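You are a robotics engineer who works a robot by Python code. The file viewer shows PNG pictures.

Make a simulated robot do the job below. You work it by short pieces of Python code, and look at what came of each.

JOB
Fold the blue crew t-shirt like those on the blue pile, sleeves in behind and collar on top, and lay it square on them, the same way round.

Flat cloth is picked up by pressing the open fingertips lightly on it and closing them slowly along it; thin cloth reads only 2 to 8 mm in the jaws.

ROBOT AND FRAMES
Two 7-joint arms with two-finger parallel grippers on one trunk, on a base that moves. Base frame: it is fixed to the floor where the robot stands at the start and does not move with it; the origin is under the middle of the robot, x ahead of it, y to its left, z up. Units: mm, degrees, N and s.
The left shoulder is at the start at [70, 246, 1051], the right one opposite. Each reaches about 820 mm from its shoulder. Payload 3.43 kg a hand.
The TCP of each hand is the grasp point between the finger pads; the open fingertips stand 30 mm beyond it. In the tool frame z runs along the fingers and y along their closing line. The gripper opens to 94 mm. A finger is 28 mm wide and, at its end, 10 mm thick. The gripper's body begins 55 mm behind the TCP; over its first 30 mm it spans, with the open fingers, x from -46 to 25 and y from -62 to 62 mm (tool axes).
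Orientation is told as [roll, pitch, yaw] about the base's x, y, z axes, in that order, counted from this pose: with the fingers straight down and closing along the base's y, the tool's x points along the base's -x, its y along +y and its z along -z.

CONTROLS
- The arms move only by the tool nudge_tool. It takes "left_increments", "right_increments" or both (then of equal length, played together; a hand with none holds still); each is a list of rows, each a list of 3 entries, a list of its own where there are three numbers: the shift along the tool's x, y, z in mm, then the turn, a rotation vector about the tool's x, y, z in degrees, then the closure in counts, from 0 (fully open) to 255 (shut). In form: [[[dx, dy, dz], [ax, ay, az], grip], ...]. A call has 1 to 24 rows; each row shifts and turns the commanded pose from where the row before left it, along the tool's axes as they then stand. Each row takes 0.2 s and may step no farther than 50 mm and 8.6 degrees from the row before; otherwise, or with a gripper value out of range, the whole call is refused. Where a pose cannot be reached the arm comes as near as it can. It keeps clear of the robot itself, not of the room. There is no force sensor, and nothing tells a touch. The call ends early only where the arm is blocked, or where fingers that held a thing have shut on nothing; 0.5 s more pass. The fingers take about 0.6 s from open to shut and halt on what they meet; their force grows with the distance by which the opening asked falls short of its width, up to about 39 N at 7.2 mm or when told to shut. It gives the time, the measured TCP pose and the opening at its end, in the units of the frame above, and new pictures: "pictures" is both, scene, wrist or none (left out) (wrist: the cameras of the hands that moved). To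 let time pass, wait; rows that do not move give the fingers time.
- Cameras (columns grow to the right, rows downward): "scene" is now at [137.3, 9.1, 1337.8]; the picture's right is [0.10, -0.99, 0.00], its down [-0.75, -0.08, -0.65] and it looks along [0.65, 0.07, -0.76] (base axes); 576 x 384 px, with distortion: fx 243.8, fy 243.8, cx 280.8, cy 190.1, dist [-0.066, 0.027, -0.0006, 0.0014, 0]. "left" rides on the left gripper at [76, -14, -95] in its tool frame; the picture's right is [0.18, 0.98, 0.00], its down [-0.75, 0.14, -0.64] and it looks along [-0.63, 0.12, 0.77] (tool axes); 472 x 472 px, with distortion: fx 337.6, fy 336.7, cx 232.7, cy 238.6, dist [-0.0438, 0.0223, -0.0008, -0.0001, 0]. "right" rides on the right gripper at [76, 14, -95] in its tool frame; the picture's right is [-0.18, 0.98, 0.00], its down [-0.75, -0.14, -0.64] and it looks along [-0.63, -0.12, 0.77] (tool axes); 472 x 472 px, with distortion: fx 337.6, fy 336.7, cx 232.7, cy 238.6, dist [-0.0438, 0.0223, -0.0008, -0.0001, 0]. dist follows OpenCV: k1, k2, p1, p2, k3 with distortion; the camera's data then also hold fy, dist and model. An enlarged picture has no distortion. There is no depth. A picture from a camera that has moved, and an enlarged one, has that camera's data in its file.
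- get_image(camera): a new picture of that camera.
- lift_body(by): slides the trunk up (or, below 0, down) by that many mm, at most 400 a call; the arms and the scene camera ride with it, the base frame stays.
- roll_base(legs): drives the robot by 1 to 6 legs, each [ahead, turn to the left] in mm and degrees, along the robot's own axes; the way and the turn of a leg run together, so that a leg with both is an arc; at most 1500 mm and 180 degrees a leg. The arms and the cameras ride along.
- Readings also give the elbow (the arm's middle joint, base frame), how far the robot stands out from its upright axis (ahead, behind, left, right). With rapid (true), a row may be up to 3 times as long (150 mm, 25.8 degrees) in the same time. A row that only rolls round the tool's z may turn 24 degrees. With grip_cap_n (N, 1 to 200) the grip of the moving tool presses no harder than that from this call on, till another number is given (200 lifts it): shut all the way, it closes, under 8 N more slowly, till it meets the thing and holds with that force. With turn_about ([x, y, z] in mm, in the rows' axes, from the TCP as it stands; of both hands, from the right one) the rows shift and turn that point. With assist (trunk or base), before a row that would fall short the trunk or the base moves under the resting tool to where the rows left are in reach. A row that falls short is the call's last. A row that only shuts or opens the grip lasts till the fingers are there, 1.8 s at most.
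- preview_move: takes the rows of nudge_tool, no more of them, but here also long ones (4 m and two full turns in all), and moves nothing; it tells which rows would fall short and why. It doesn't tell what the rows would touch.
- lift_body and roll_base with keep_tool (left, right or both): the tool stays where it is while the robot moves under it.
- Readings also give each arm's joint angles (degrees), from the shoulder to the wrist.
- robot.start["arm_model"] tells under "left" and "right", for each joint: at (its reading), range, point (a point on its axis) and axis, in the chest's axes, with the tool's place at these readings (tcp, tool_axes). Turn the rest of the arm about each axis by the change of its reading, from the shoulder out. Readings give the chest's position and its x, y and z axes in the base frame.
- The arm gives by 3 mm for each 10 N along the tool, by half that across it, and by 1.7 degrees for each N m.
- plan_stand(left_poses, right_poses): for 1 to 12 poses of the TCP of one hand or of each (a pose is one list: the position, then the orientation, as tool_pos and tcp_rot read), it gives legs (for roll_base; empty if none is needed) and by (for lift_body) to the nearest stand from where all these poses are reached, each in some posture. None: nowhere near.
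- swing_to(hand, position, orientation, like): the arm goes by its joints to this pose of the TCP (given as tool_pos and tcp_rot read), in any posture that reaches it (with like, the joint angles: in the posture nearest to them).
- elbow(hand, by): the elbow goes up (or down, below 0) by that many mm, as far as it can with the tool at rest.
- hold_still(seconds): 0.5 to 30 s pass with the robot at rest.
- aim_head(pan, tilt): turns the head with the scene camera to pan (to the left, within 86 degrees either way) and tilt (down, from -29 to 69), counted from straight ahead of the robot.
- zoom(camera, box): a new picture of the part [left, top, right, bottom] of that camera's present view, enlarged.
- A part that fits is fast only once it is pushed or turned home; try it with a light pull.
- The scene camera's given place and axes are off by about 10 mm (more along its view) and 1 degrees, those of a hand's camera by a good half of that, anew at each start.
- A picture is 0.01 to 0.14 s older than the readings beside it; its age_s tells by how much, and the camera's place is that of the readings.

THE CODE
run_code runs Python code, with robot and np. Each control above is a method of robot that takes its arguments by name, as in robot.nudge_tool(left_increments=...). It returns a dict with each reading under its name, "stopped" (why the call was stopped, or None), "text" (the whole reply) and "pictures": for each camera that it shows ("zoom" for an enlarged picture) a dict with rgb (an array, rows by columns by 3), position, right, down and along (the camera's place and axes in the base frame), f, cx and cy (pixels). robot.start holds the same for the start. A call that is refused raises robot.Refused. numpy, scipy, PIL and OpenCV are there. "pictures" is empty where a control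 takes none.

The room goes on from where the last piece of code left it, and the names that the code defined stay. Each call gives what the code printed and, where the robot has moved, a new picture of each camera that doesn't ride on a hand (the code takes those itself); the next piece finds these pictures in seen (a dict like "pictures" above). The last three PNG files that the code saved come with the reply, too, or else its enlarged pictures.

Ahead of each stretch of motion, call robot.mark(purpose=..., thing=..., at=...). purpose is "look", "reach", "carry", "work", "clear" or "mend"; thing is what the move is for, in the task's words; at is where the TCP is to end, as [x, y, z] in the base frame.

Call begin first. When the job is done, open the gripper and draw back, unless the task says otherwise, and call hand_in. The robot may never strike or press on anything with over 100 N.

Request:
begin()

```text
The code runs in /workdir/runs/start0.
clock: 0.0
left_tool_pos: [377.2, 193.3, 1136.7]
left_tcp_rot: [0.1, 0.0, 0.0]
left_gripper_width: 94.0
left_joint angles: [161.9, 45.2, 54.7, 108.1, 97.4, 121.8, -171.2]
left_elbow: [155.0, 435.0, 1256.0]
right_tool_pos: [341.1, -108.2, 1140.7]
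right_tcp_rot: [0.2, 0.2, 0.0]
right_gripper_width: 94.0
right_joint angles: [153.0, 37.8, 71.1, 108.8, 101.9, 119.7, -154.9]
right_elbow: [190.0, -402.0, 1266.0]
trunk travel left (down, up): [-631.0, 209.0]
robot x, y, heading: [-3.9, 3.2, -0.0]
stands out: [430.0, 270.0, 510.0, 470.0]
chest position: [0.1, -0.0, 1051.2]
chest axes: [[1.0, 0.0, -0.0001], [0.0, 1.0, 0.0], [0.0001, 0.0, 1.0]]
head pan, tilt: [5.9, 49.1]
at 0 s; pictures: scene
```

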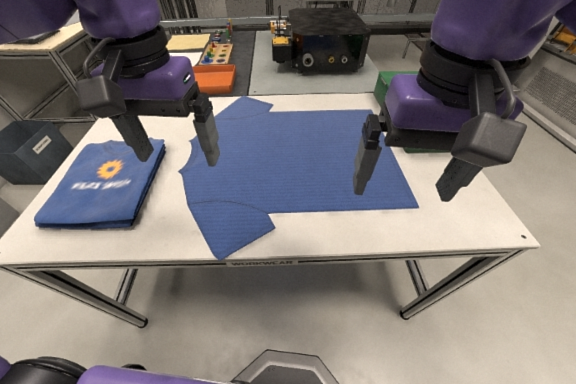

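```python
import numpy as np, cv2, json
from PIL import Image
s=robot.start
print(s.keys())
print({k:(v if k!='rgb' else v.shape) for k,v in s['pictures']['scene'].items()})
print(s['arm_model'])
def save(p,name,sc=1):
    im=Image.fromarray(p['rgb'].astype(np.uint8))
    if sc!=1: im=im.resize((int(im.width*sc),int(im.height*sc)),Image.LANCZOS)
    im.save(name)
S0=robot.get_image(camera='scene')['pictures']['scene']
L0=robot.get_image(camera='left')['pictures']['left']
R0=robot.get_image(camera='right')['pictures']['right']
save(S0,'s0.png',2.5);save(L0,'l0.png',2);save(R0,'r0.png',2)
for p in (L0,R0): print({k:v for k,v in p.items() if k!='rgb'})
```

```text
dict_keys(['stopped', 'text', 'clock', 'left_tool_pos', 'left_tcp_rot', 'left_gripper_width', 'left_joint angles', 'left_elbow', 'right_tool_pos', 'right_tcp_rot', 'right_gripper_width', 'right_joint angles', 'right_elbow', 'trunk travel left (down, up)', 'robot x, y, heading', 'stands out', 'chest position', 'chest axes', 'head pan, tilt', 'pictures', 'arm_model'])
{'position': array([ 137.3,    9.1, 1337.8]), 'right': array([ 0.103 , -0.9947,  0.    ]), 'down': array([-0.7521, -0.0779, -0.6544]), 'along': array([ 0.6509,  0.0674, -0.7562]), 'f': 243.8, 'cx': 280.8, 'cy': 190.1, 'fy': 243.8, 'dist': array([-0.066 ,  0.027 , -0.0006,  0.0014,  0.    ]), 'model': 'radial', 'age_s': 0.04, 'rgb': (384, 576, 3)}
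{'left': {'at': [161.9, 45.25, 54.69, 108.13, 97.39, 121.83, -171.2], 'range': [[-66.0, 170.0], [-23.0, 147.0], [-147.0, 147.0], [2.0, 144.0], [-164.0, 164.0], [-164.0, 164.0], [-172.0, 172.0]], 'point': [[69.9, 177.0, 0.1], [69.9, 246.2, 0.1], [88.9, 307.9, 58.2], [154.8, 434.8, 204.9], [234.6, 367.4, 242.6], [376.8, 193.0, 275.6], [376.9, 193.1, 220.6]], 'axis': [[0.0, -1.0, 0.0], [-0.9505, 0.0, 0.3106], [-0.2187, -0.7101, -0.6693], [0.6482, 0.4069, -0.6436], [-0.6251, 0.767, -0.1447], [0.1328, 0.855, 0.5014], [-0.0006, -0.0013, 1.0]], 'slides': [False, False, False, False, False, False, False], 'tcp': [376.9, 193.2, 85.6], 'tool_axes': [[-1.0, 0.0008, -0.0006], [0.0008, 1.0, 0.0013], [0.0006, 0.0013, -1.0]]}, 'right': {'at': [153.03, 37.81, 71.08, 108.78, 101.88, 119.7, -154.89], 'range': [[-66.0, 170.0], [-23.0, 147.0], [-147.0, 147.0], [2.0, 144.0], [-164.0, 164.0], [-164.0, 164.0], [-172.0, 172.0]], 'point': [[69.9, -177.1, 0.1], [69.9, -246.3, 0.1], [101.0, -299.6, 61.2], [190.0, -401.6, 214.9], [248.9, -314.9, 251.4], [341.5, -109.0, 279.5], [341.3, -108.8, 224.5]], 'axis': [[0.0, -1.0, 0.0], [0.8913, 0.0, -0.4534], [0.3582, -0.613, 0.7042], [-0.753, 0.2562, 0.6061], [0.4072, 0.905, 0.1234], [-0.3686, 0.7862, -0.4961], [-0.0032, 0.0037, -1.0]], 'slides': [False, False, False, False, False, False, False], 'tcp': [340.9, -108.3, 89.5], 'tool_axes': [[-1.0, 0.0005, 0.0032], [0.0006, 1.0, 0.0037], [-0.0032, 0.0037, -1.0]]}}
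{'position': array([ 299.8,  178.9, 1231.6]), 'right': array([-0.1832,  0.9831,  0.001 ]), 'down': array([0.753 , 0.1396, 0.643 ]), 'along': array([ 0.632 ,  0.1185, -0.7659]), 'f': 337.6, 'cx': 232.7, 'cy': 238.6, 'fy': 336.7, 'dist': array([-0.0438,  0.0223, -0.0008, -0.0001,  0.    ]), 'model': 'radial', 'age_s': 0.045}
{'position': array([ 264.6,  -94.8, 1236.7]), 'right': array([0.1845, 0.9828, 0.0031]), 'down': array([ 0.7552, -0.1439,  0.6395]), 'along': array([ 0.6289, -0.1156, -0.7688]), 'f': 337.6, 'cx': 232.7, 'cy': 238.6, 'fy': 336.7, 'dist': array([-0.0438,  0.0223, -0.0008, -0.0001,  0.    ]), 'model': 'radial', 'age_s': 0.042}
at 0 s; pictures: s0.png, l0.png, r0.png
```

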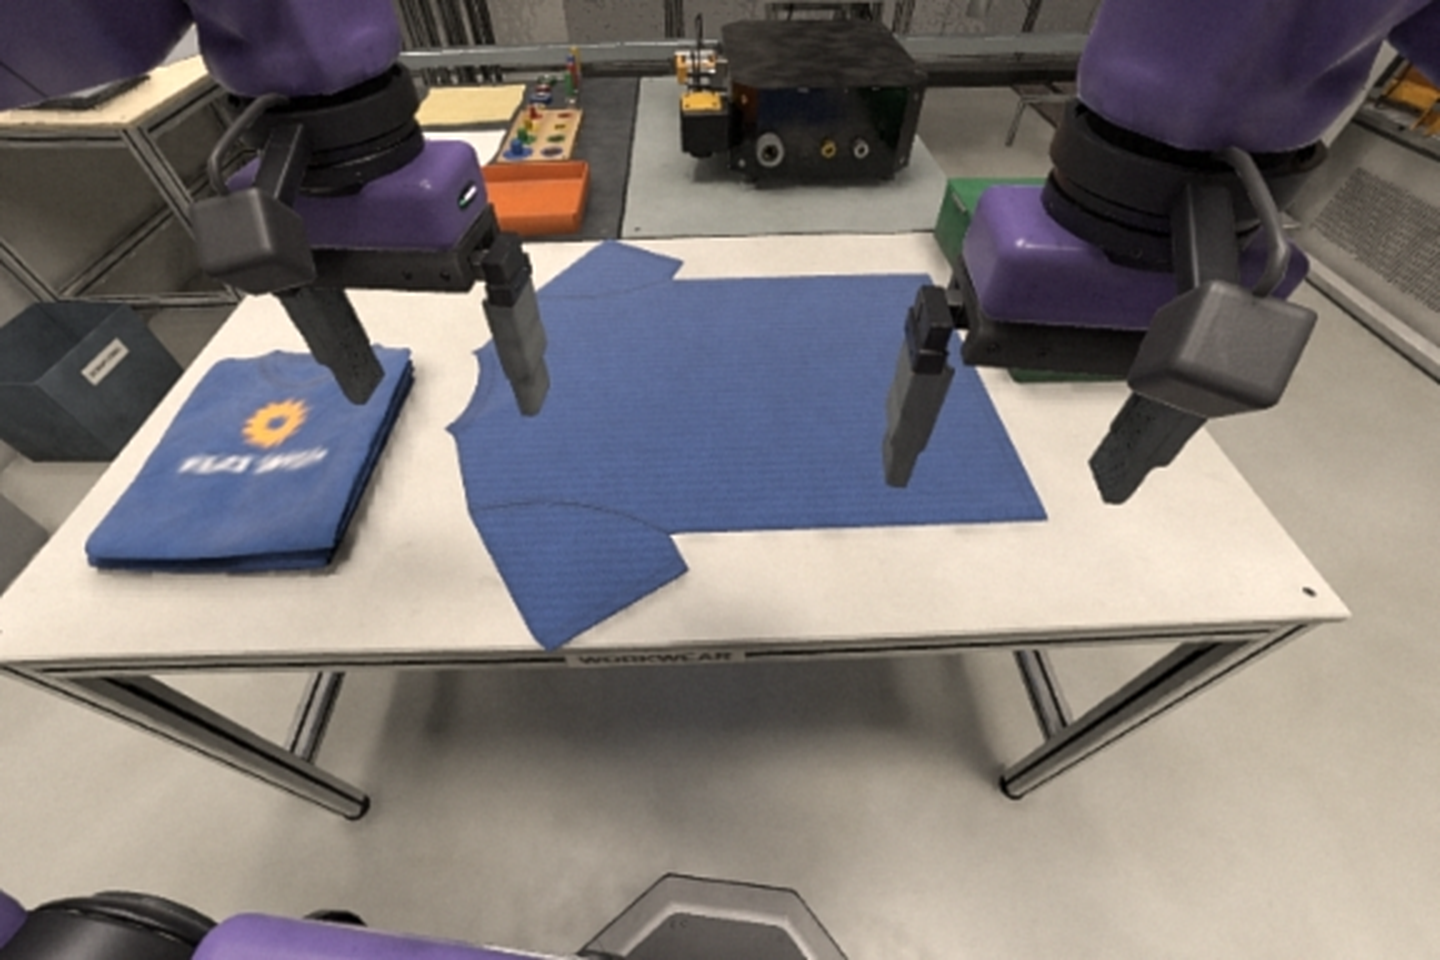

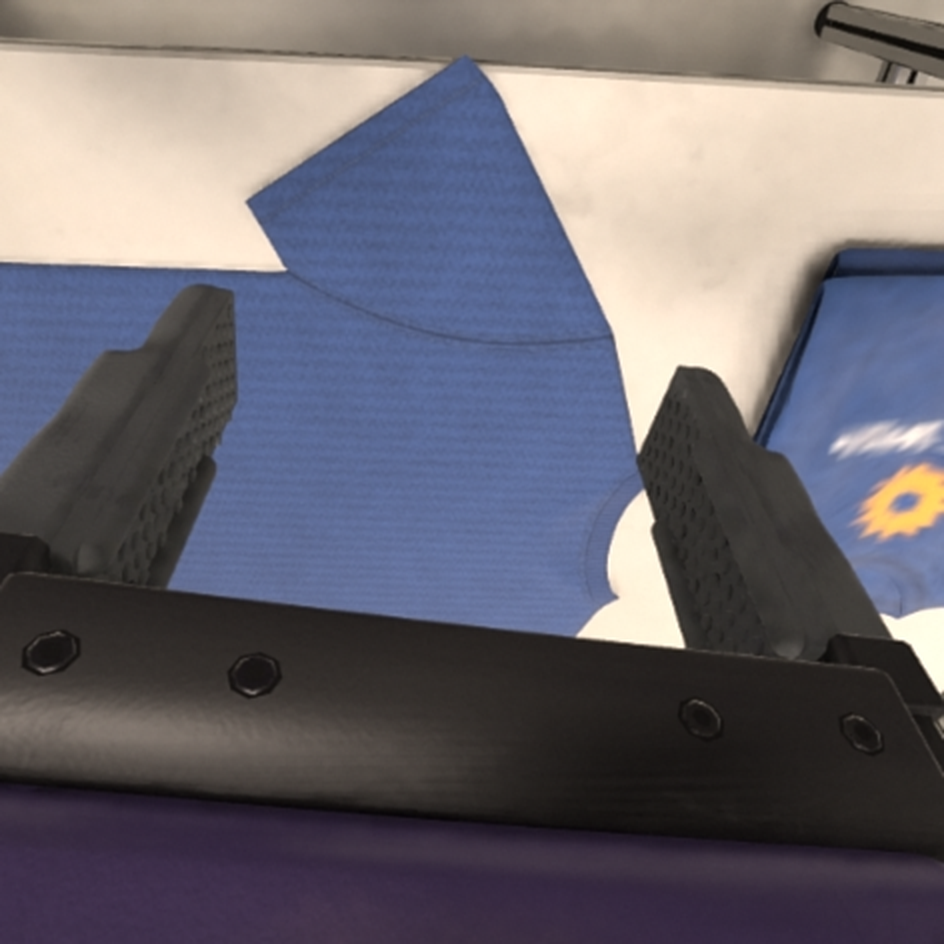

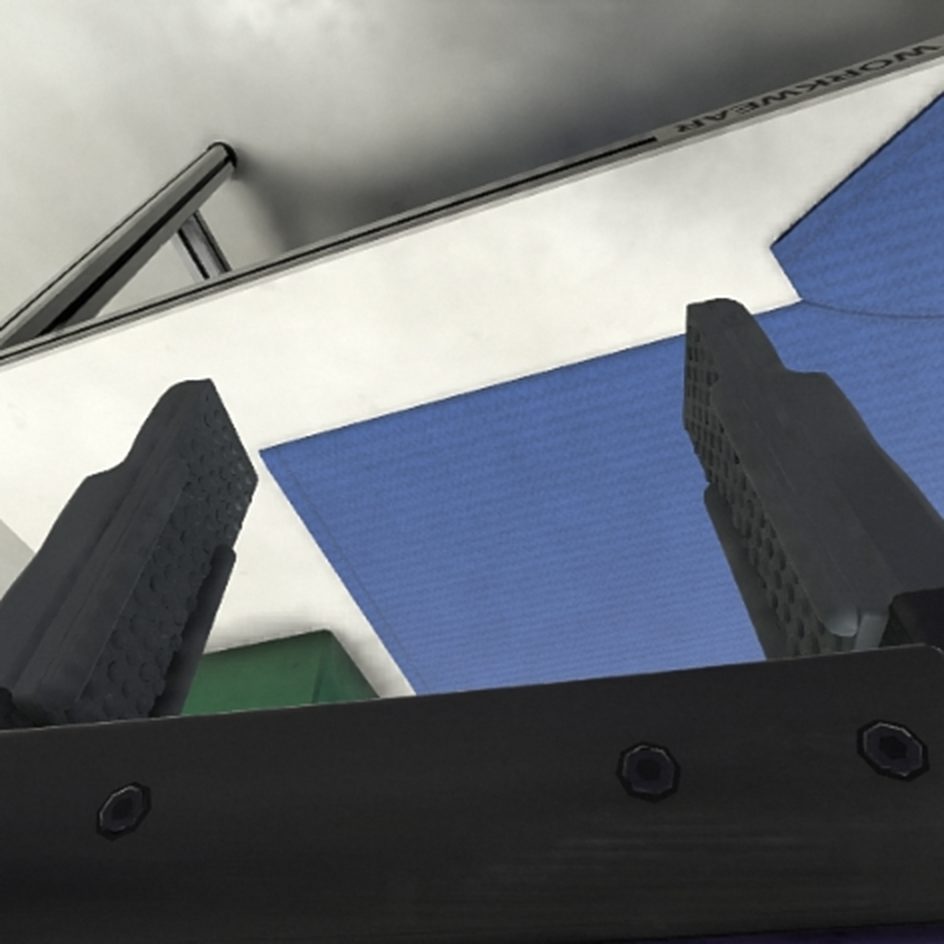

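```python
def ray(p,u,v):
    if p.get('dist') is not None and np.any(p['dist']):
        K=np.array([[p['f'],0,p['cx']],[0,p.get('fy',p['f']),p['cy']],[0,0,1]])
        x,y=cv2.undistortPoints(np.array([[[u,v]]],float),K,np.array(p['dist']))[0,0]
    else:
        x=(u-p['cx'])/p['f'];y=(v-p['cy'])/p.get('fy',p['f'])
    d=np.array(p['along'])+x*np.array(p['right'])+y*np.array(p['down'])
    return np.array(p['position'],float),d/np.linalg.norm(d)
def onz(p,u,v,z):
    o,d=ray(p,u,v); return o+d*(z-o[2])/d[2]
def tri(obs):
    A=np.zeros((3,3));b=np.zeros(3);rs=[]
    for p,u,v in obs:
        o,d=ray(p,u,v);M=np.eye(3)-np.outer(d,d);A+=M;b+=M@o;rs.append((o,M))
    X=np.linalg.solve(A,b)
    return X.round(1),[round(float(np.linalg.norm(M@(X-o))),1) for o,M in rs]
def proj(p,X):
    X=np.asarray(X,float)-np.array(p['position'])
    z=X@np.array(p['along']);x=X@np.array(p['right'])/z;y=X@np.array(p['down'])/z
    if p.get('dist') is not None:
        k1,k2,p1,p2,k3=p['dist'];r2=x*x+y*y;f=1+k1*r2+k2*r2*r2+k3*r2**3
        x,y=x*f+2*p1*x*y+p2*(r2+2*x*x),y*f+p1*(r2+2*y*y)+2*p2*x*y
    return np.stack([p['cx']+p['f']*x,p['cy']+p.get('fy',p['f'])*y],-1),z
def sc(u,v,k): return ((u+.5)/k-.5,(v+.5)/k-.5)
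print('sleeve tip',tri([(S0,*sc(549,650,2.5)),(L0,*sc(466,56,2))]))
print('sleeve low',tri([(S0,*sc(689,570,2.5)),(L0,*sc(247,202,2)),(R0,*sc(771,247,2))]))
print('sleeve low LR',tri([(L0,*sc(247,202,2)),(R0,*sc(771,247,2))]))
print('armpit',tri([(S0,*sc(672,534,2.5)),(L0,*sc(287,270,2)),(R0,*sc(803,301,2))]))
print('armpit LR',tri([(L0,*sc(287,270,2)),(R0,*sc(803,301,2))]))
print('hem',tri([(S0,*sc(1047,519,2.5)),(R0,*sc(260,451,2))]))
print('shoulder',tri([(S0,*sc(470,511,2.5)),(L0,*sc(611,335,2))]))
print('pile top corner',tri([(S0,*sc(333,548,2.5)),(L0,*sc(824,279,2))]))
Z1=robot.zoom(camera='scene',box=[20,120,180,250])['pictures']['zoom']
Z2=robot.zoom(camera='left',box=[342,100,472,330])['pictures']['zoom']
print(Z1['rgb'].shape,Z2['rgb'].shape)
save(Z1,'z1.png',2);save(Z2,'z2.png',2)
```

```text
sleeve tip (array([362.1, 184. , 802.7]), [8.3, 8.3])
sleeve low (array([459.1,  66.1, 811.5]), [10.3, 7.2, 3.8])
sleeve low LR (array([458.2,  71.4, 808.2]), [2.0, 2.0])
armpit (array([499.9,  90.3, 812.7]), [11.7, 8.9, 4.2])
armpit LR (array([499.2,  96.4, 808.8]), [3.3, 3.3])
hem (array([ 493.4, -267.8,  901.5]), [0.2, 0.2])
shoulder (array([510.9, 314.9, 805.1]), [9.1, 9.1])
pile top corner (array([427.6, 416.4, 844.4]), [7.2, 7.2])
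(384, 576, 3) (472, 472, 3)
at 0 s; pictures: z1.png, z2.png
```

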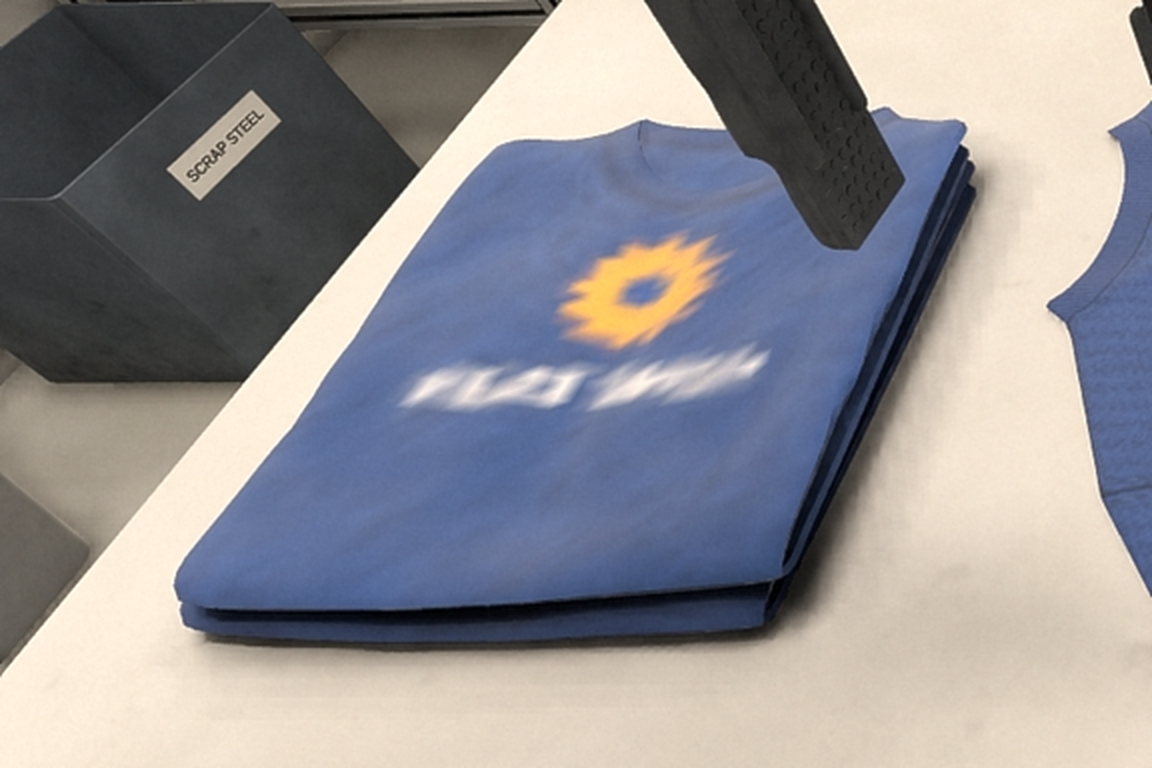

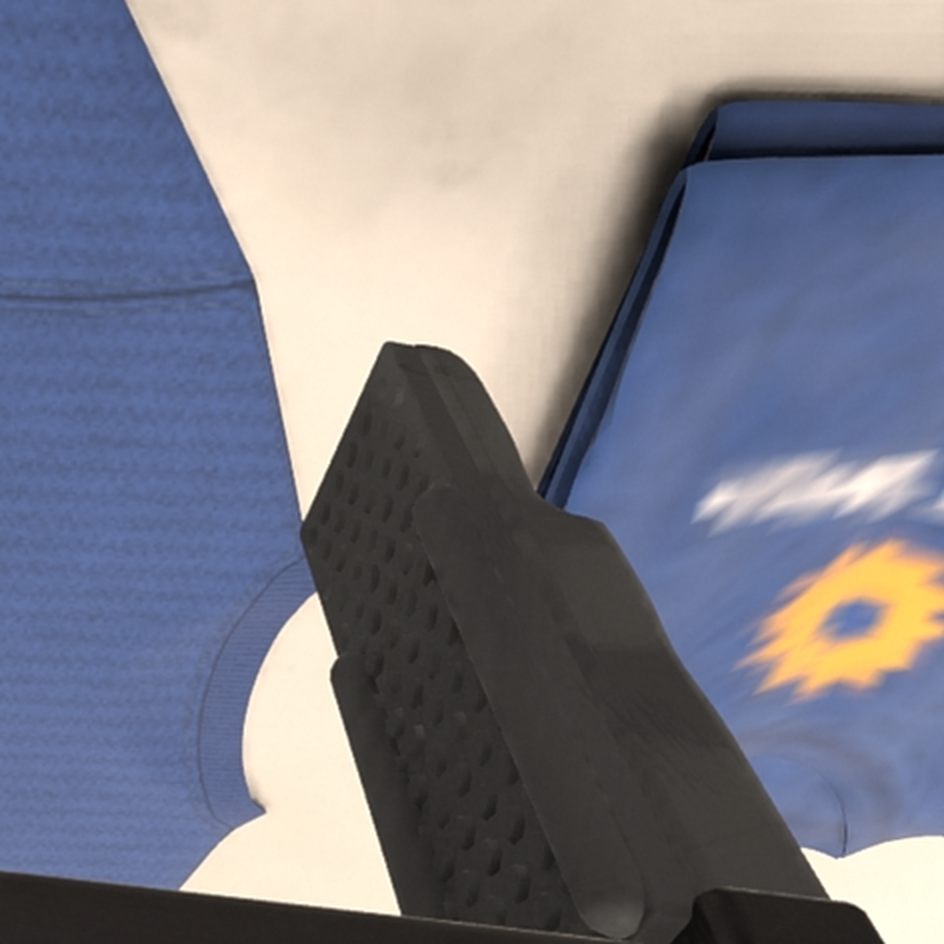

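```python
def top(p,z,x0=250,x1=1250,y0=-750,y1=850,k=1.0,name=None,grid=True):
    xs=x1-np.arange(int((x1-x0)*k))/k; ys=y1-np.arange(int((y1-y0)*k))/k
    X,Y=np.meshgrid(xs,ys,indexing='ij')
    uv,d=proj(p,np.stack([X,Y,np.full_like(X,z)],-1))
    uv[d<20]=-100
    im=cv2.remap(p['rgb'].astype(np.uint8),uv[...,0].astype(np.float32),uv[...,1].astype(np.float32),cv2.INTER_CUBIC)
    if grid:
        ov=im.copy()
        for x in range(int(np.ceil(x0/100)*100),int(x1)+1,100):
            r=int(round((x1-x)*k));cv2.line(ov,(0,r),(im.shape[1],r),(255,0,0),1);cv2.putText(im,str(x),(2,r-2),0,0.45,(255,255,0),1);cv2.putText(ov,str(x),(2,r-2),0,0.45,(255,255,0),1)
        for y in range(int(np.ceil(y0/100)*100),int(y1)+1,100):
            c=int(round((y1-y)*k));cv2.line(ov,(c,0),(c,im.shape[0]),(255,0,0),1);cv2.putText(im,str(y),(c+2,12),0,0.45,(255,255,0),1);cv2.putText(ov,str(y),(c+2,12),0,0.45,(255,255,0),1)
        im=cv2.addWeighted(im,0.6,ov,0.4,0)
    if name: Image.fromarray(im).save(name)
    return im
top(S0,808,name='t0.png');top(L0,808,name='t1.png');top(R0,808,name='t2.png')
```

```text
at 0 s; pictures: t0.png, t1.png, t2.png
```

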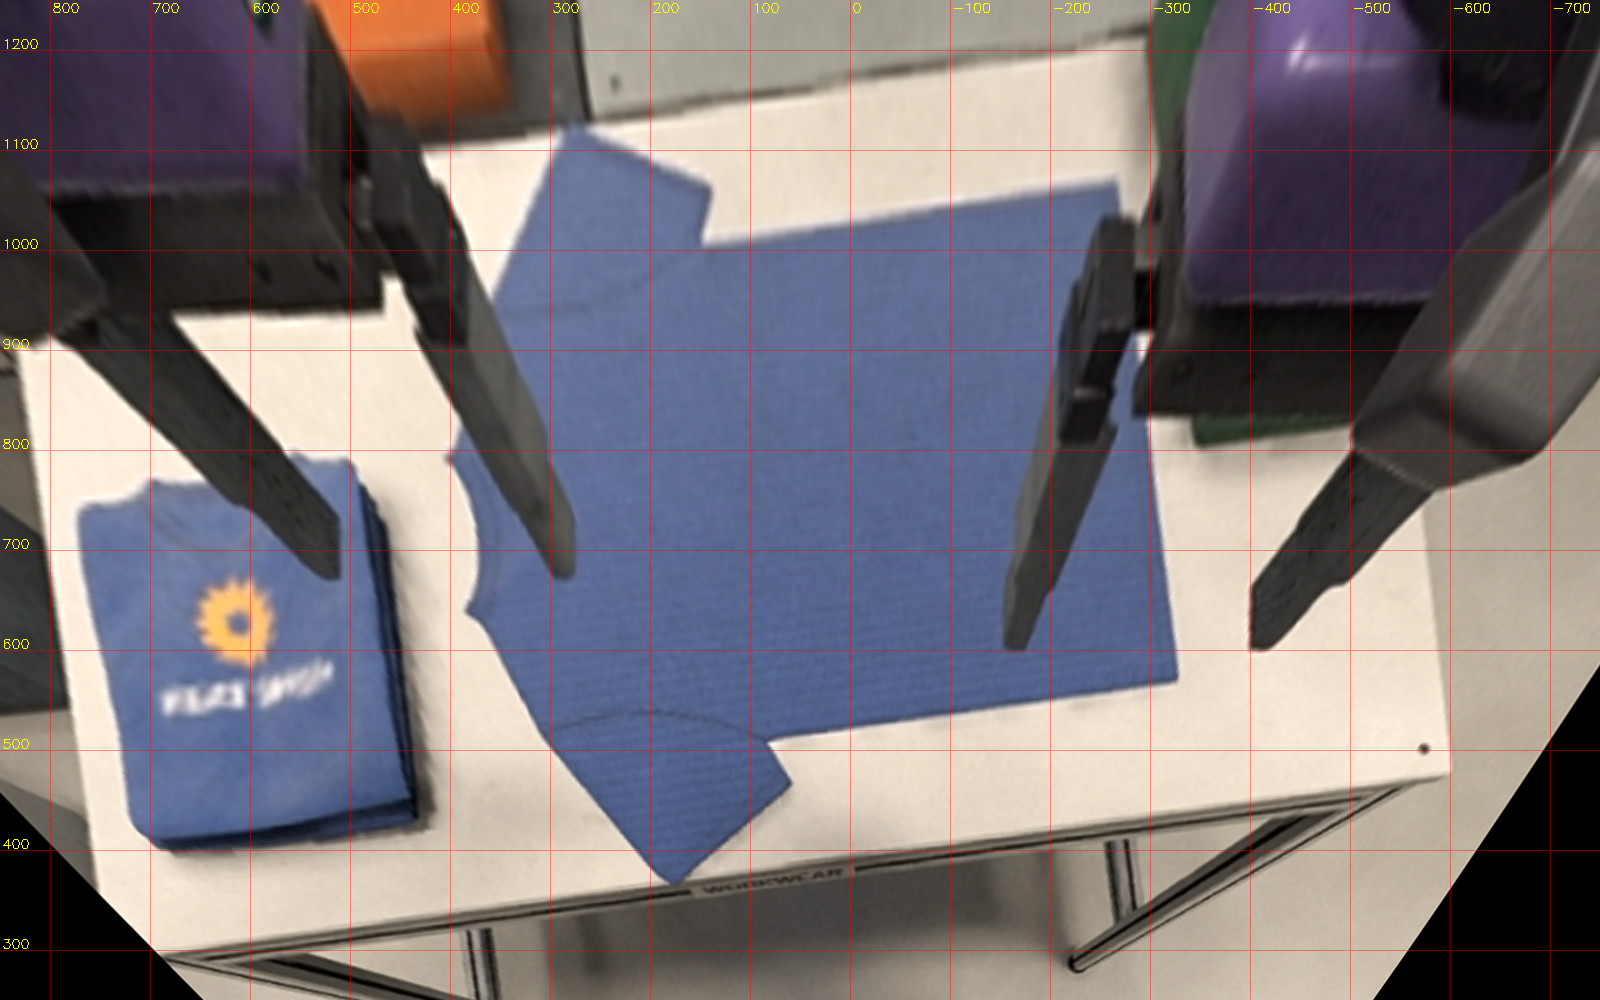

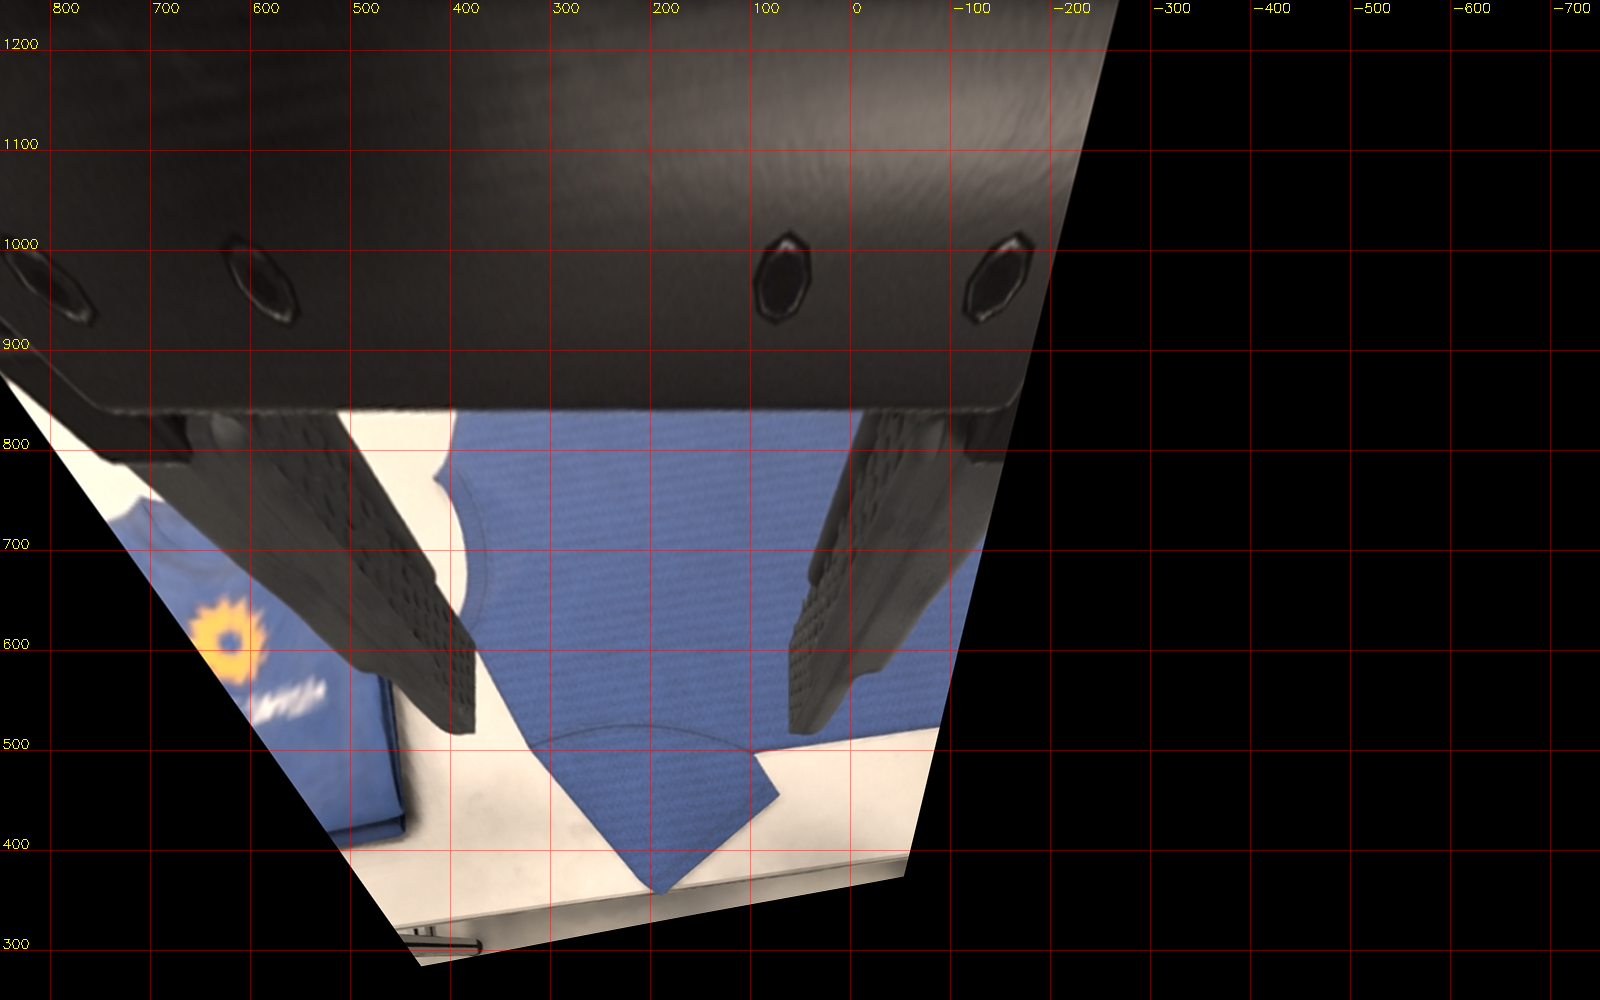

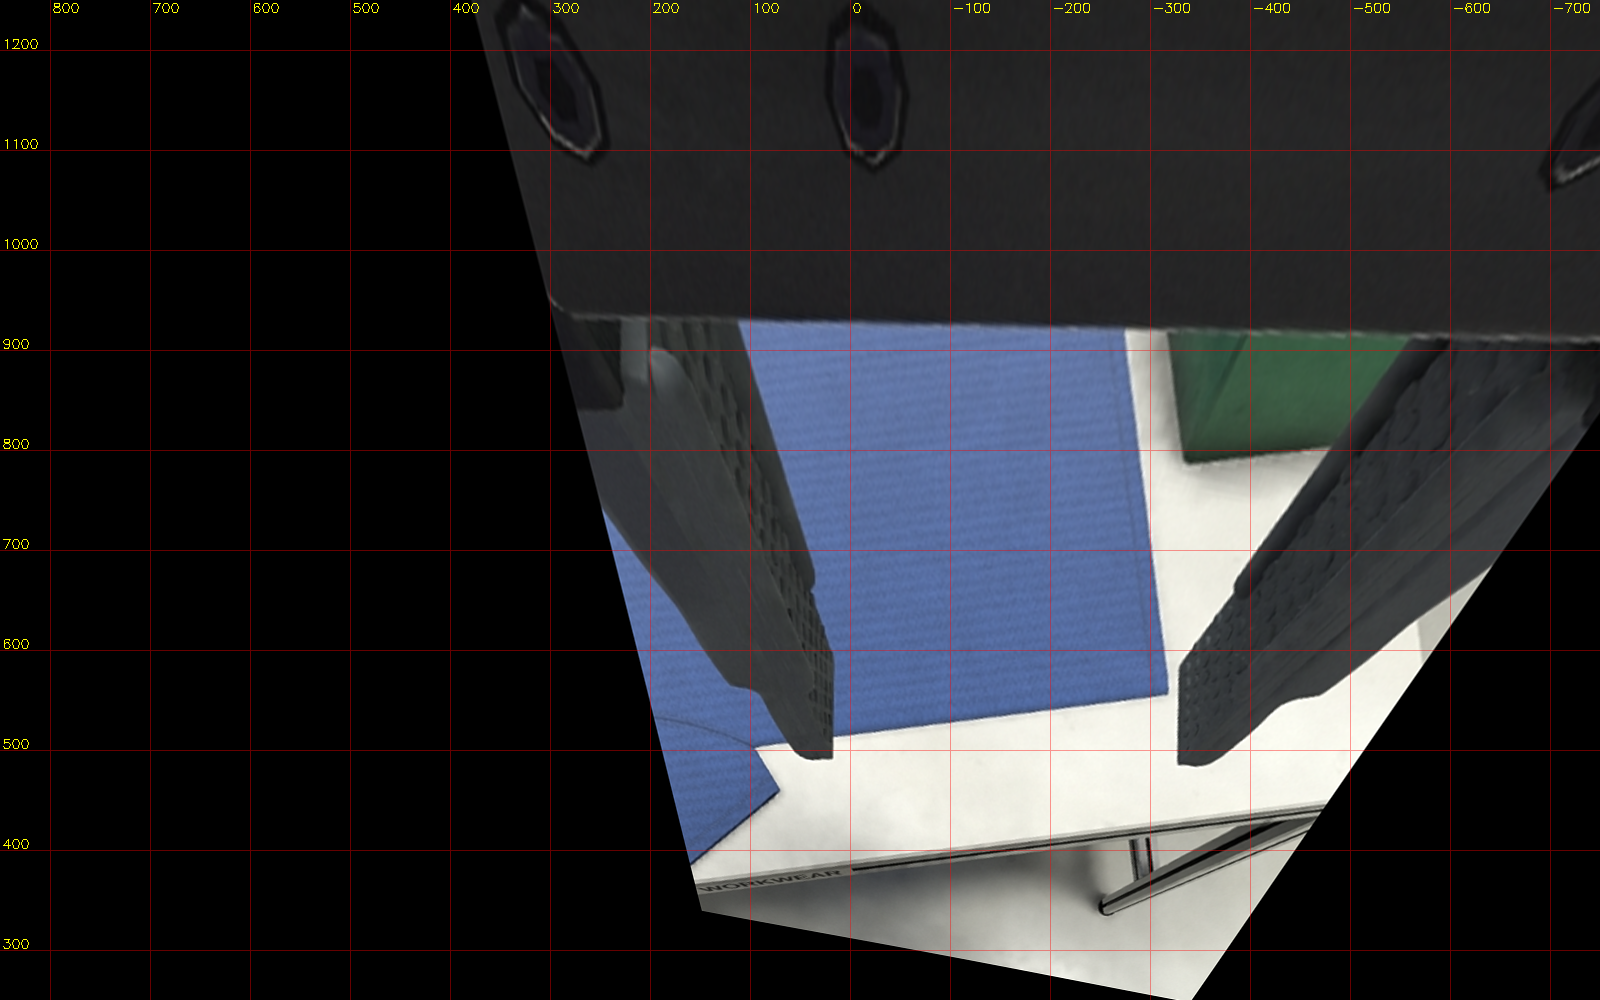

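```python
for tilt in (0,-20,-40,-55):
    try:
        r=robot.plan_stand(left_poses=[[1080,240,838,0,tilt,7.5]],right_poses=[[1030,-230,838,0,tilt,7.5]])
        print(tilt,r['text'])
    except robot.Refused as e: print(tilt,'ref',e)
for z in (100,200,300,400): print(z,onz(S0,267,350,z),onz(S0,317,356,z))
Z1=robot.zoom(camera='scene',box=[340,40,500,170])['pictures']['zoom']
Z2=robot.zoom(camera='scene',box=[120,270,400,384])['pictures']['zoom']
Z3=robot.zoom(camera='right',box=[70,270,230,380])['pictures']['zoom']
save(Z1,'z1.png',2);save(Z2,'z2.png',2);save(Z3,'z3.png',1.5)
```

```text
0 legs: None
by: None
-20 legs: [[375.0, 0.0]]
by: 0.0
-40 legs: [[375.0, 0.0]]
by: 0.0
-55 legs: [[375.0, 0.0]]
by: 0.0
100 [280.50364652  84.99235299 100.        ] [ 280.26624942 -131.7909279   100.        ]
200 [268.93443934  78.86112396 200.        ] [ 268.71622119 -120.40856178  200.        ]
300 [257.36523215  72.72989492 300.        ] [ 257.16619296 -109.02619565  300.        ]
400 [245.79602497  66.59866589 400.        ] [245.61616473 -97.64382953 400.        ]
at 0 s; pictures: scene, z1.png, z2.png, z3.png
```

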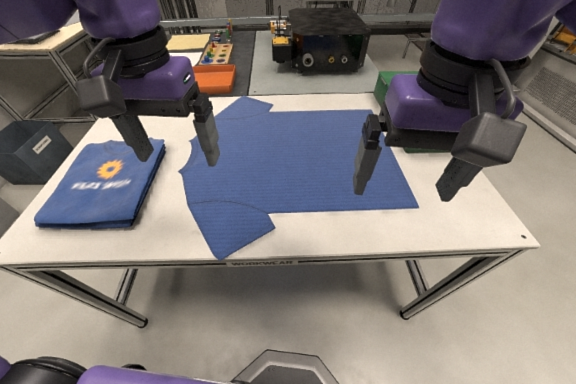

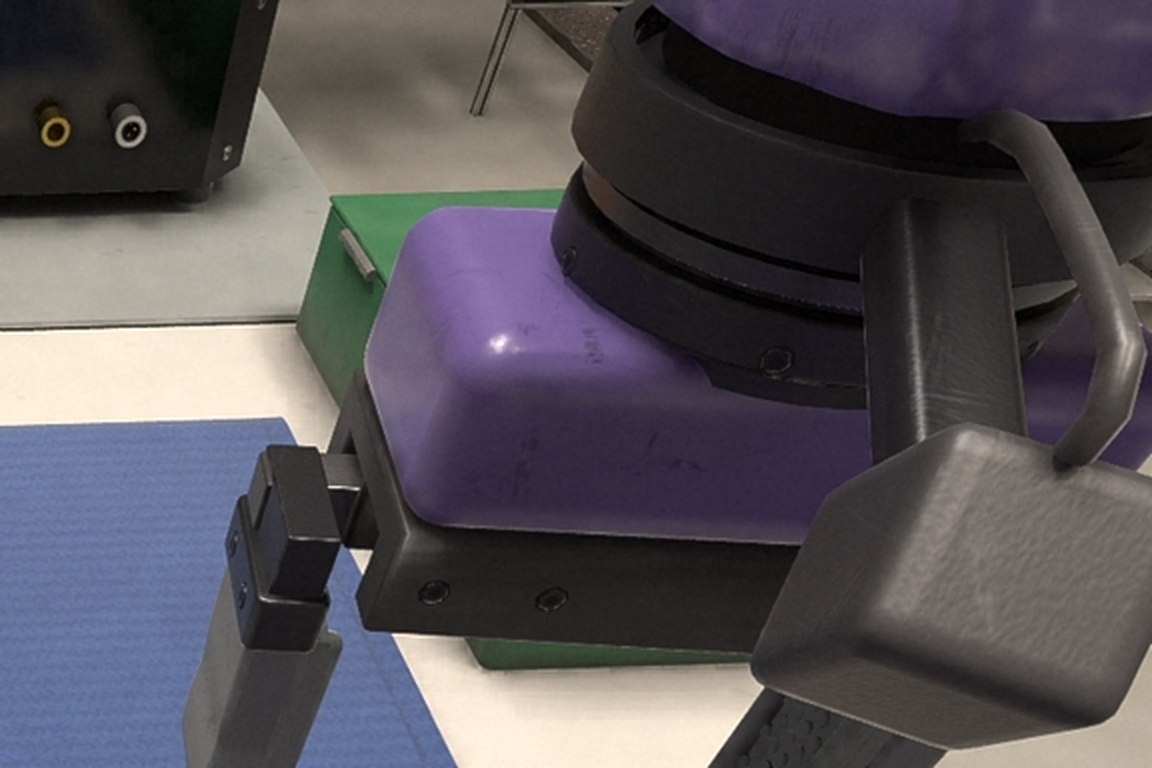

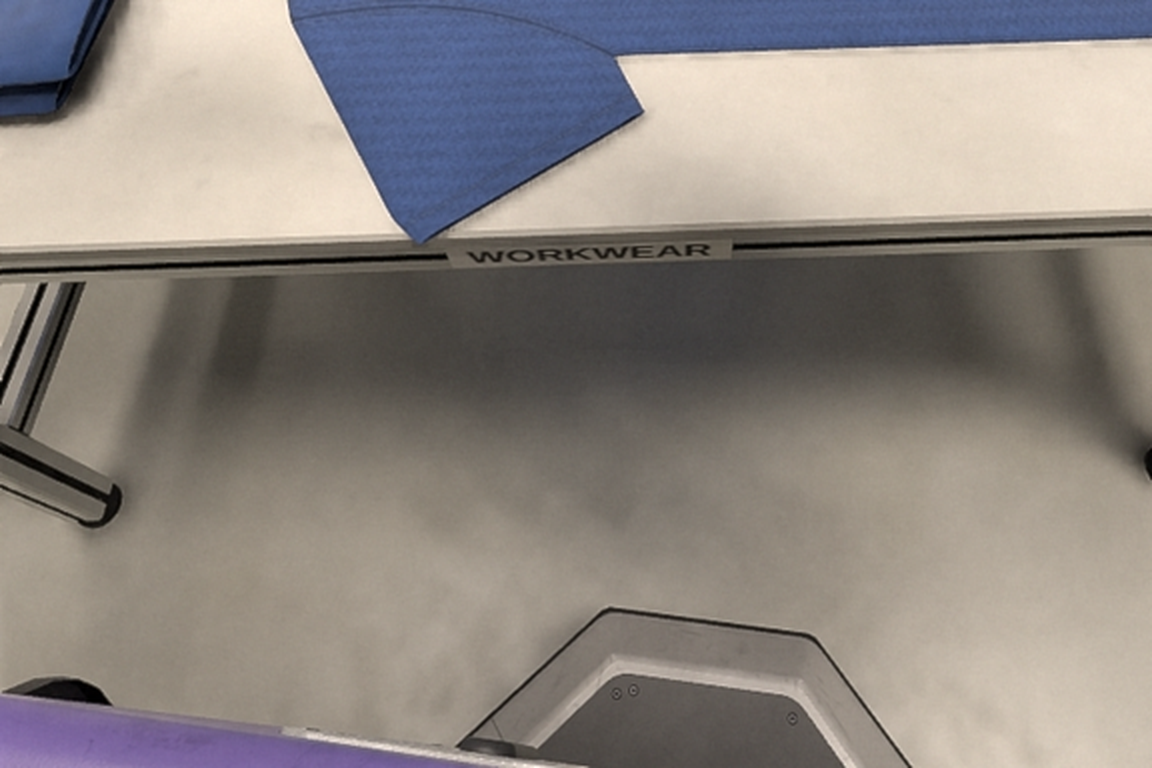

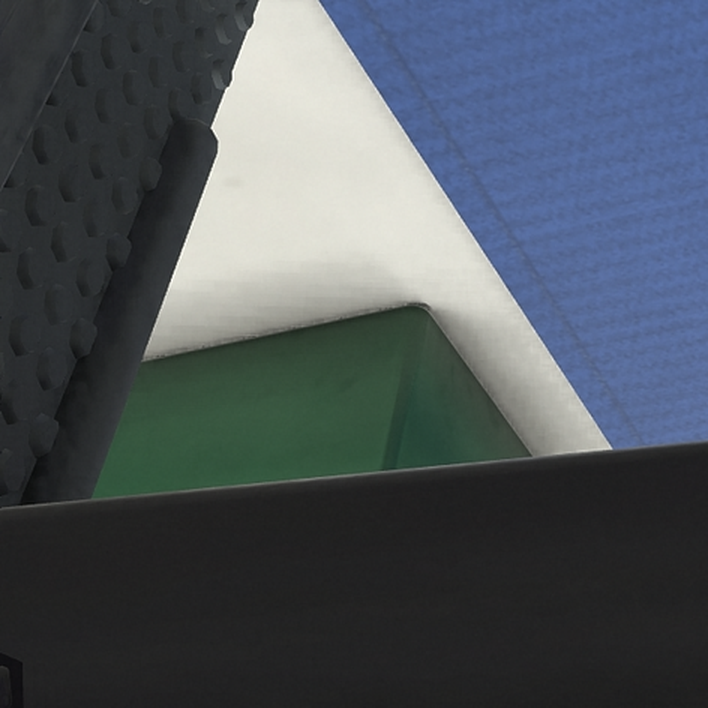

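```python
from scipy.spatial.transform import Rotation as Rot, Slerp
R0m=np.diag([-1.,1,-1])
def RM(rpy): return Rot.from_euler('xyz',rpy,degrees=True).as_matrix()@R0m
def RPY(R): return Rot.from_matrix(R@R0m).as_euler('xyz',degrees=True)
cmd={h:dict(p=np.array(s[h+'_tool_pos'],float),R=RM(s[h+'_tcp_rot']),g=0) for h in('left','right')}
last=s
def cnt(w): return int(round(np.clip(255*(1-w/94),0,255)))
def mkrows(c,poses):
    p,R=c['p'].copy(),c['R'].copy();rows=[]
    for (P,Q,g) in poses:
        d=R.T@(np.array(P)-p);a=Rot.from_matrix(R.T@Q).as_rotvec(degrees=True)
        rows.append([[round(float(x),3) for x in d],[round(float(x),3) for x in a],int(g)]);p,R=np.array(P,float),Q
    return rows
def seg(a,b,n,ease=True):
    # a,b=(p,R,g)
    sl=Slerp([0,1],Rot.from_matrix([a[1],b[1]]));out=[]
    for i in range(1,n+1):
        t=i/n
        if ease: t=0.5*t+0.5*(0.5-0.5*np.cos(np.pi*t))
        t=min(t,1)
        out.append((np.array(a[0])*(1-t)+np.array(b[0])*t,sl(t).as_matrix(),int(round(a[2]*(1-t)+b[2]*t))))
    return out
def cur(h): return (cmd[h]['p'].copy(),cmd[h]['R'].copy(),cmd[h]['g'])
def rep(r):
    for h in('left','right'):
        m=np.array(r[h+'_tool_pos']);print(h,m,r[h+'_tcp_rot'],'w',r[h+'_gripper_width'],'err',(m-cmd[h]['p']).round(1),'j',r[h+'_joint angles'],'elb',r[h+'_elbow'])
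    print('stopped',r['stopped'],'t',r['clock'],'base',r['robot x, y, heading'],'chest',r['chest position'])
def go(L=None,R=None,pictures=None,quiet=False,**kw):
    global last
    n=len(L or R);i=0
    while i<n:
        a={}
        if L: a['left_increments']=mkrows(cmd['left'],L[i:i+24])
        if R: a['right_increments']=mkrows(cmd['right'],R[i:i+24])
        if pictures and i+24>=n: a['pictures']=pictures
        r=robot.nudge_tool(**a,**kw);last=r
        for h,P in(('left',L),('right',R)):
            if P:
                q=P[i:i+24][-1];cmd[h]=dict(p=np.array(q[0],float),R=q[1],g=q[2])
        if r['stopped']: print(r['text']);break
        i+=24
    if not quiet: rep(r)
    return r
def pv(L=None,R=None):
    a={}
    if L: a['left_increments']=mkrows(cmd['left'],L)
    if R: a['right_increments']=mkrows(cmd['right'],R)
    r=robot.preview_move(**a);print(r['text']);return r
TH=7.8;ZT=808.
U=np.array([np.cos(np.radians(TH)),np.sin(np.radians(TH)),0]);V=np.array([-U[1],U[0],0]);Zv=np.array([0,0,1.])
O=np.array([499.,96,0])-132*U   # on the table's near edge, abreast of the armpit
def W(u,v,h): return O+u*U+v*V+(ZT+h)*Zv
def uvh(P): d=np.array(P)-O;return np.array([d@U,d@V,P[2]-ZT]).round(1)
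def tip(u,v,h,pitch=0,yaw=0,g=0,roll=0):
    R=RM([roll,pitch,TH+yaw]);return (W(u,v,h)-30*R[:,2],R,g)
L=[tip(47,95,120),tip(47,95,0),tip(-40,95,80),tip(-100,95,130),tip(-30,95,180),tip(55,95,190),tip(160,95,150,15),tip(250,95,25,25)]
R=[tip(147,-372,120),tip(147,-372,0),tip(50,-372,40),tip(-15,-372,65),tip(15,-372,90),tip(55,-372,95),tip(110,-372,70,15),tip(150,-372,20,25)]
for a,b in zip(L,R): print(a[0].round(),b[0].round())
r=pv(L,R);print(r.keys())
```

```text
[402. 179. 958.] [ 564. -271.  958.]
[402. 179. 838.] [ 564. -271.  838.]
[316. 167. 918.] [ 468. -284.  878.]
[256. 159. 968.] [ 404. -293.  903.]
[ 326.  168. 1018.] [ 434. -288.  928.]
[ 410.  180. 1028.] [ 473. -283.  933.]
[522. 195. 987.] [ 535. -274.  907.]
[616. 208. 860.] [ 580. -268.  855.]
left hand would fall short: row 4, 7, 8 (row 4: joint 4 at its end (1 is at the shoulder); short by 54.0 mm and 0.0 degrees; another posture of the arm reaches the last pose; with assist the robot looks for a place from which the rows are in reach)
right hand would fall short: row 1, 2, 3, 5, 6, 7, 8 (row 1: joint 7 at its end (1 is at the shoulder); short by 129.0 mm and 3.0 degrees; another posture of the arm reaches the last pose; with assist the robot looks for a place from which the rows are in reach)
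dict_keys(['stopped', 'text', 'left hand would fall short', 'right hand would fall short', 'pictures'])
at 0 s; pictures: scene
```

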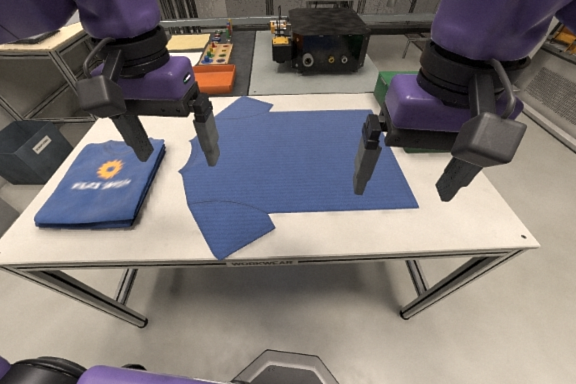

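```python
from scipy.optimize import least_squares
AM=s['arm_model']
def fk(h,q,pts=False):
    m=AM[h];Rr=np.eye(3);t=np.zeros(3);P=[]
    for i in range(7):
        a=np.array(m['axis'][i]);a=a/np.linalg.norm(a);p=np.array(m['point'][i])
        P.append(Rr@p+t)
        Ri=Rot.from_rotvec(a*np.radians(q[i]-m['at'][i])).as_matrix()
        t=Rr@(p-Ri@p)+t;Rr=Rr@Ri
    T=Rr@np.array(m['tcp'])+t;Q=Rr@np.array(m['tool_axes']).T
    return (T,Q,np.array(P)) if pts else (T,Q)
def chestT(x,y,hd,z): return np.array([x,y,z],float),Rot.from_euler('z',hd,degrees=True).as_matrix()
C0=chestT(0,0,0,1051.2)
def ik(h,P,Q,C,q0,wreg=0.02,elb=None):
    p=C[1].T@(P-C[0]);Qc=C[1].T@Q;rg=np.array(AM[h]['range'])
    def f(q):
        T,Rr,Ps=fk(h,q,True)
        e=[T-p,Rot.from_matrix(Rr@Qc.T).as_rotvec()*300,wreg*(q-q0)]
        if elb is not None: e.append([0.05*(Ps[3][2]-elb)])
        return np.concatenate(e)
    r=least_squares(f,np.clip(q0,rg[:,0]+1e-3,rg[:,1]-1e-3),bounds=(rg[:,0],rg[:,1]),max_nfev=60)
    return r.x,np.linalg.norm(r.fun[:6])
rng=np.random.default_rng(0)
def sols(h,P,Q,C,n=25):
    rg=np.array(AM[h]['range']);out=[]
    for i in range(n):
        q0=rng.uniform(rg[:,0],rg[:,1])
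        q,e=ik(h,P,Q,C,q0,0.0005)
        if e<1: out.append(q)
    return out
np.set_printoptions(suppress=True,linewidth=160)
for h,a in(('left',L[1]),('right',R[1])):
    print(h)
    for q in sorted(sols(h,a[0],a[1],C0),key=lambda q:(np.sign(q[5]),q[0])): print(q.round(),fk(h,q,True)[2][3].round())
```

```text
left
[ -66.  126. -119.  126.  -58.  -88.  101.] [251. 465.  65.]
[  52.   51.  126.  126.  -56. -135.  123.] [ 237.  458. -110.]
[  81.   58.   96.  126.  -59. -111.  111.] [246. 476. -26.]
[  95.   58.   80.  126.  -59. -101.  107.] [249. 475.  12.]
[115.  54.  60. 126. -58. -88. 101.] [251. 464.  67.]
[121.  51.  53. 126. -57. -83.  98.] [250. 457.  88.]
[132.  44.  41. 126. -54. -72.  92.] [249. 434. 132.]
[136.  40.  37. 126. -52. -67.  89.] [248. 420. 151.]
[143.  32.  29. 126. -46. -57.  82.] [243. 388. 186.]
[150.  17.  19. 126. -30. -43.  64.] [233. 320. 230.]
[157. -10.   9. 126.  20. -35.  19.] [208. 192. 251.]
[158. -16.   7. 126.  32. -37.  10.] [202. 164. 246.]
[  61.   55.  116.  126.   33.  126. -151.] [241. 468. -80.]
[  70.   57.  107.  126.   41.  118. -145.] [244. 473. -54.]
[  83.   58.   94.  126.   50.  110. -140.] [247. 476. -21.]
[ 115.   54.   60.  126.   70.   88. -131.] [250. 465.  66.]
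[ 133.   44.   40.  126.   87.   71. -127.] [249. 432. 135.]
[ 159.  -23.    4.  126. -155.   41.  160.] [195. 131. 237.]
right
[ -60.  141. -137.   87.  -41.  -78.   47.] [ 286. -414.   99.]
[ -59.  142. -139.   87.  -40.  -77.   46.] [ 287. -411.  103.]
[  56.   40.  136.   87.  -65. -139.   77.] [ 276. -416. -116.]
[  82.   49.   97.   87.  -59. -111.   65.] [ 279. -447.  -26.]
[  91.   50.   85.   87.  -57. -104.   62.] [ 280. -448.    0.]
[129.  27.  24.  87. -26. -66.  34.] [ 291. -368.  145.]
[131. -16. -20.  87.  50. -61. -15.] [ 301. -174.  162.]
[132.  21.  17.  87. -18. -62.  27.] [ 293. -344.  160.]
[ 71.  48. 113.  87.  36. 120. 167.] [ 278. -441.  -60.]
[ 128.  -23.  -28.   87. -154.   66.  125.] [ 302. -146.  145.]
[ 128.  -22.  -27.   87. -155.   65.  126.] [ 302. -150.  148.]
[ 130.  -19.  -23.   87. -160.   63.  130.] [ 301. -164.  156.]
[ 131.  -16.  -20.   87. -163.   61.  133.] [ 301. -175.  162.]
[132.  19.  14.  87. 134.  60. 172.] [ 293. -332.  165.]
[132.  19.  14.  87. 134.  60. 172.] [ 293. -332.  165.]
[133.  15.  11.  87. 140.  58. 169.] [ 294. -318.  171.]
at 0 s; pictures: none, as the robot has not moved
```

```python
def zoom(cam,box): return robot.zoom(camera=cam,box=box)['pictures']['zoom']
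ZS=[zoom('scene',b) for b in ([20,120,200,240],[160,170,310,270],[160,80,310,180],[330,160,450,240],[300,80,420,160])]
ZL=[zoom('left',b) for b in ([100,10,320,230],[252,100,472,320])]
ZR=[zoom('right',b) for b in ([100,150,320,370],[272,10,472,210])]
def mosaic(ps,sc_=1.0):
    ims=[cv2.resize(p['rgb'].astype(np.uint8),None,fx=sc_,fy=sc_,interpolation=cv2.INTER_CUBIC) for p in ps]
    return np.hstack(ims)
def topuv(p,h,u0=-100,u1=850,v0=-750,v1=750,k=1.0,name=None,step=100):
    us=u1-np.arange(int((u1-u0)*k))/k; vs=v1-np.arange(int((v1-v0)*k))/k
    A,B=np.meshgrid(us,vs,indexing='ij')
    X=O+A[...,None]*U+B[...,None]*V+(ZT+h)*Zv
    im=np.zeros(A.shape+(3,),np.uint8)
    for q in (p if isinstance(p,list) else [p]):
        uv,d=proj(q,X);H,Wd=q['rgb'].shape[:2]
        Xc=X-np.array(q['position']);ang=d/np.linalg.norm(Xc,axis=-1)
        ok=(d>20)&(ang>0.3)&(uv[...,0]>=0)&(uv[...,0]<Wd-1)&(uv[...,1]>=0)&(uv[...,1]<H-1)
        uv[~ok]=0
        t=cv2.remap(q['rgb'].astype(np.uint8),uv[...,0].astype(np.float32),uv[...,1].astype(np.float32),cv2.INTER_CUBIC)
        im[ok]=t[ok]
    ov=im.copy()
    for x in range(int(np.ceil(u0/step)*step),int(u1)+1,step):
        r=int(round((u1-x)*k));cv2.line(ov,(0,r),(im.shape[1],r),(255,0,0),1)
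    for y in range(int(np.ceil(v0/step)*step),int(v1)+1,step):
        c=int(round((v1-y)*k));cv2.line(ov,(c,0),(c,im.shape[0]),(255,0,0),1)
    im=cv2.addWeighted(im,0.7,ov,0.3,0)
    for x in range(int(np.ceil(u0/step)*step),int(u1)+1,step): cv2.putText(im,str(x),(2,int((u1-x)*k)-2),0,0.45,(0,200,0),1)
    for y in range(int(np.ceil(v0/step)*step),int(v1)+1,step): cv2.putText(im,str(y),(int((v1-y)*k)+2,12),0,0.45,(0,200,0),1)
    if name: Image.fromarray(im).save(name)
    return im
topuv([S0]+ZS,0,name='t0.png')
topuv([S0]+ZS,36,0,500,300,750,2,name='t1.png',step=50)
topuv([L0]+ZL,36,0,500,300,750,2,name='t2.png',step=50)
```

```text
at 0 s; pictures: t0.png, t1.png, t2.png
```

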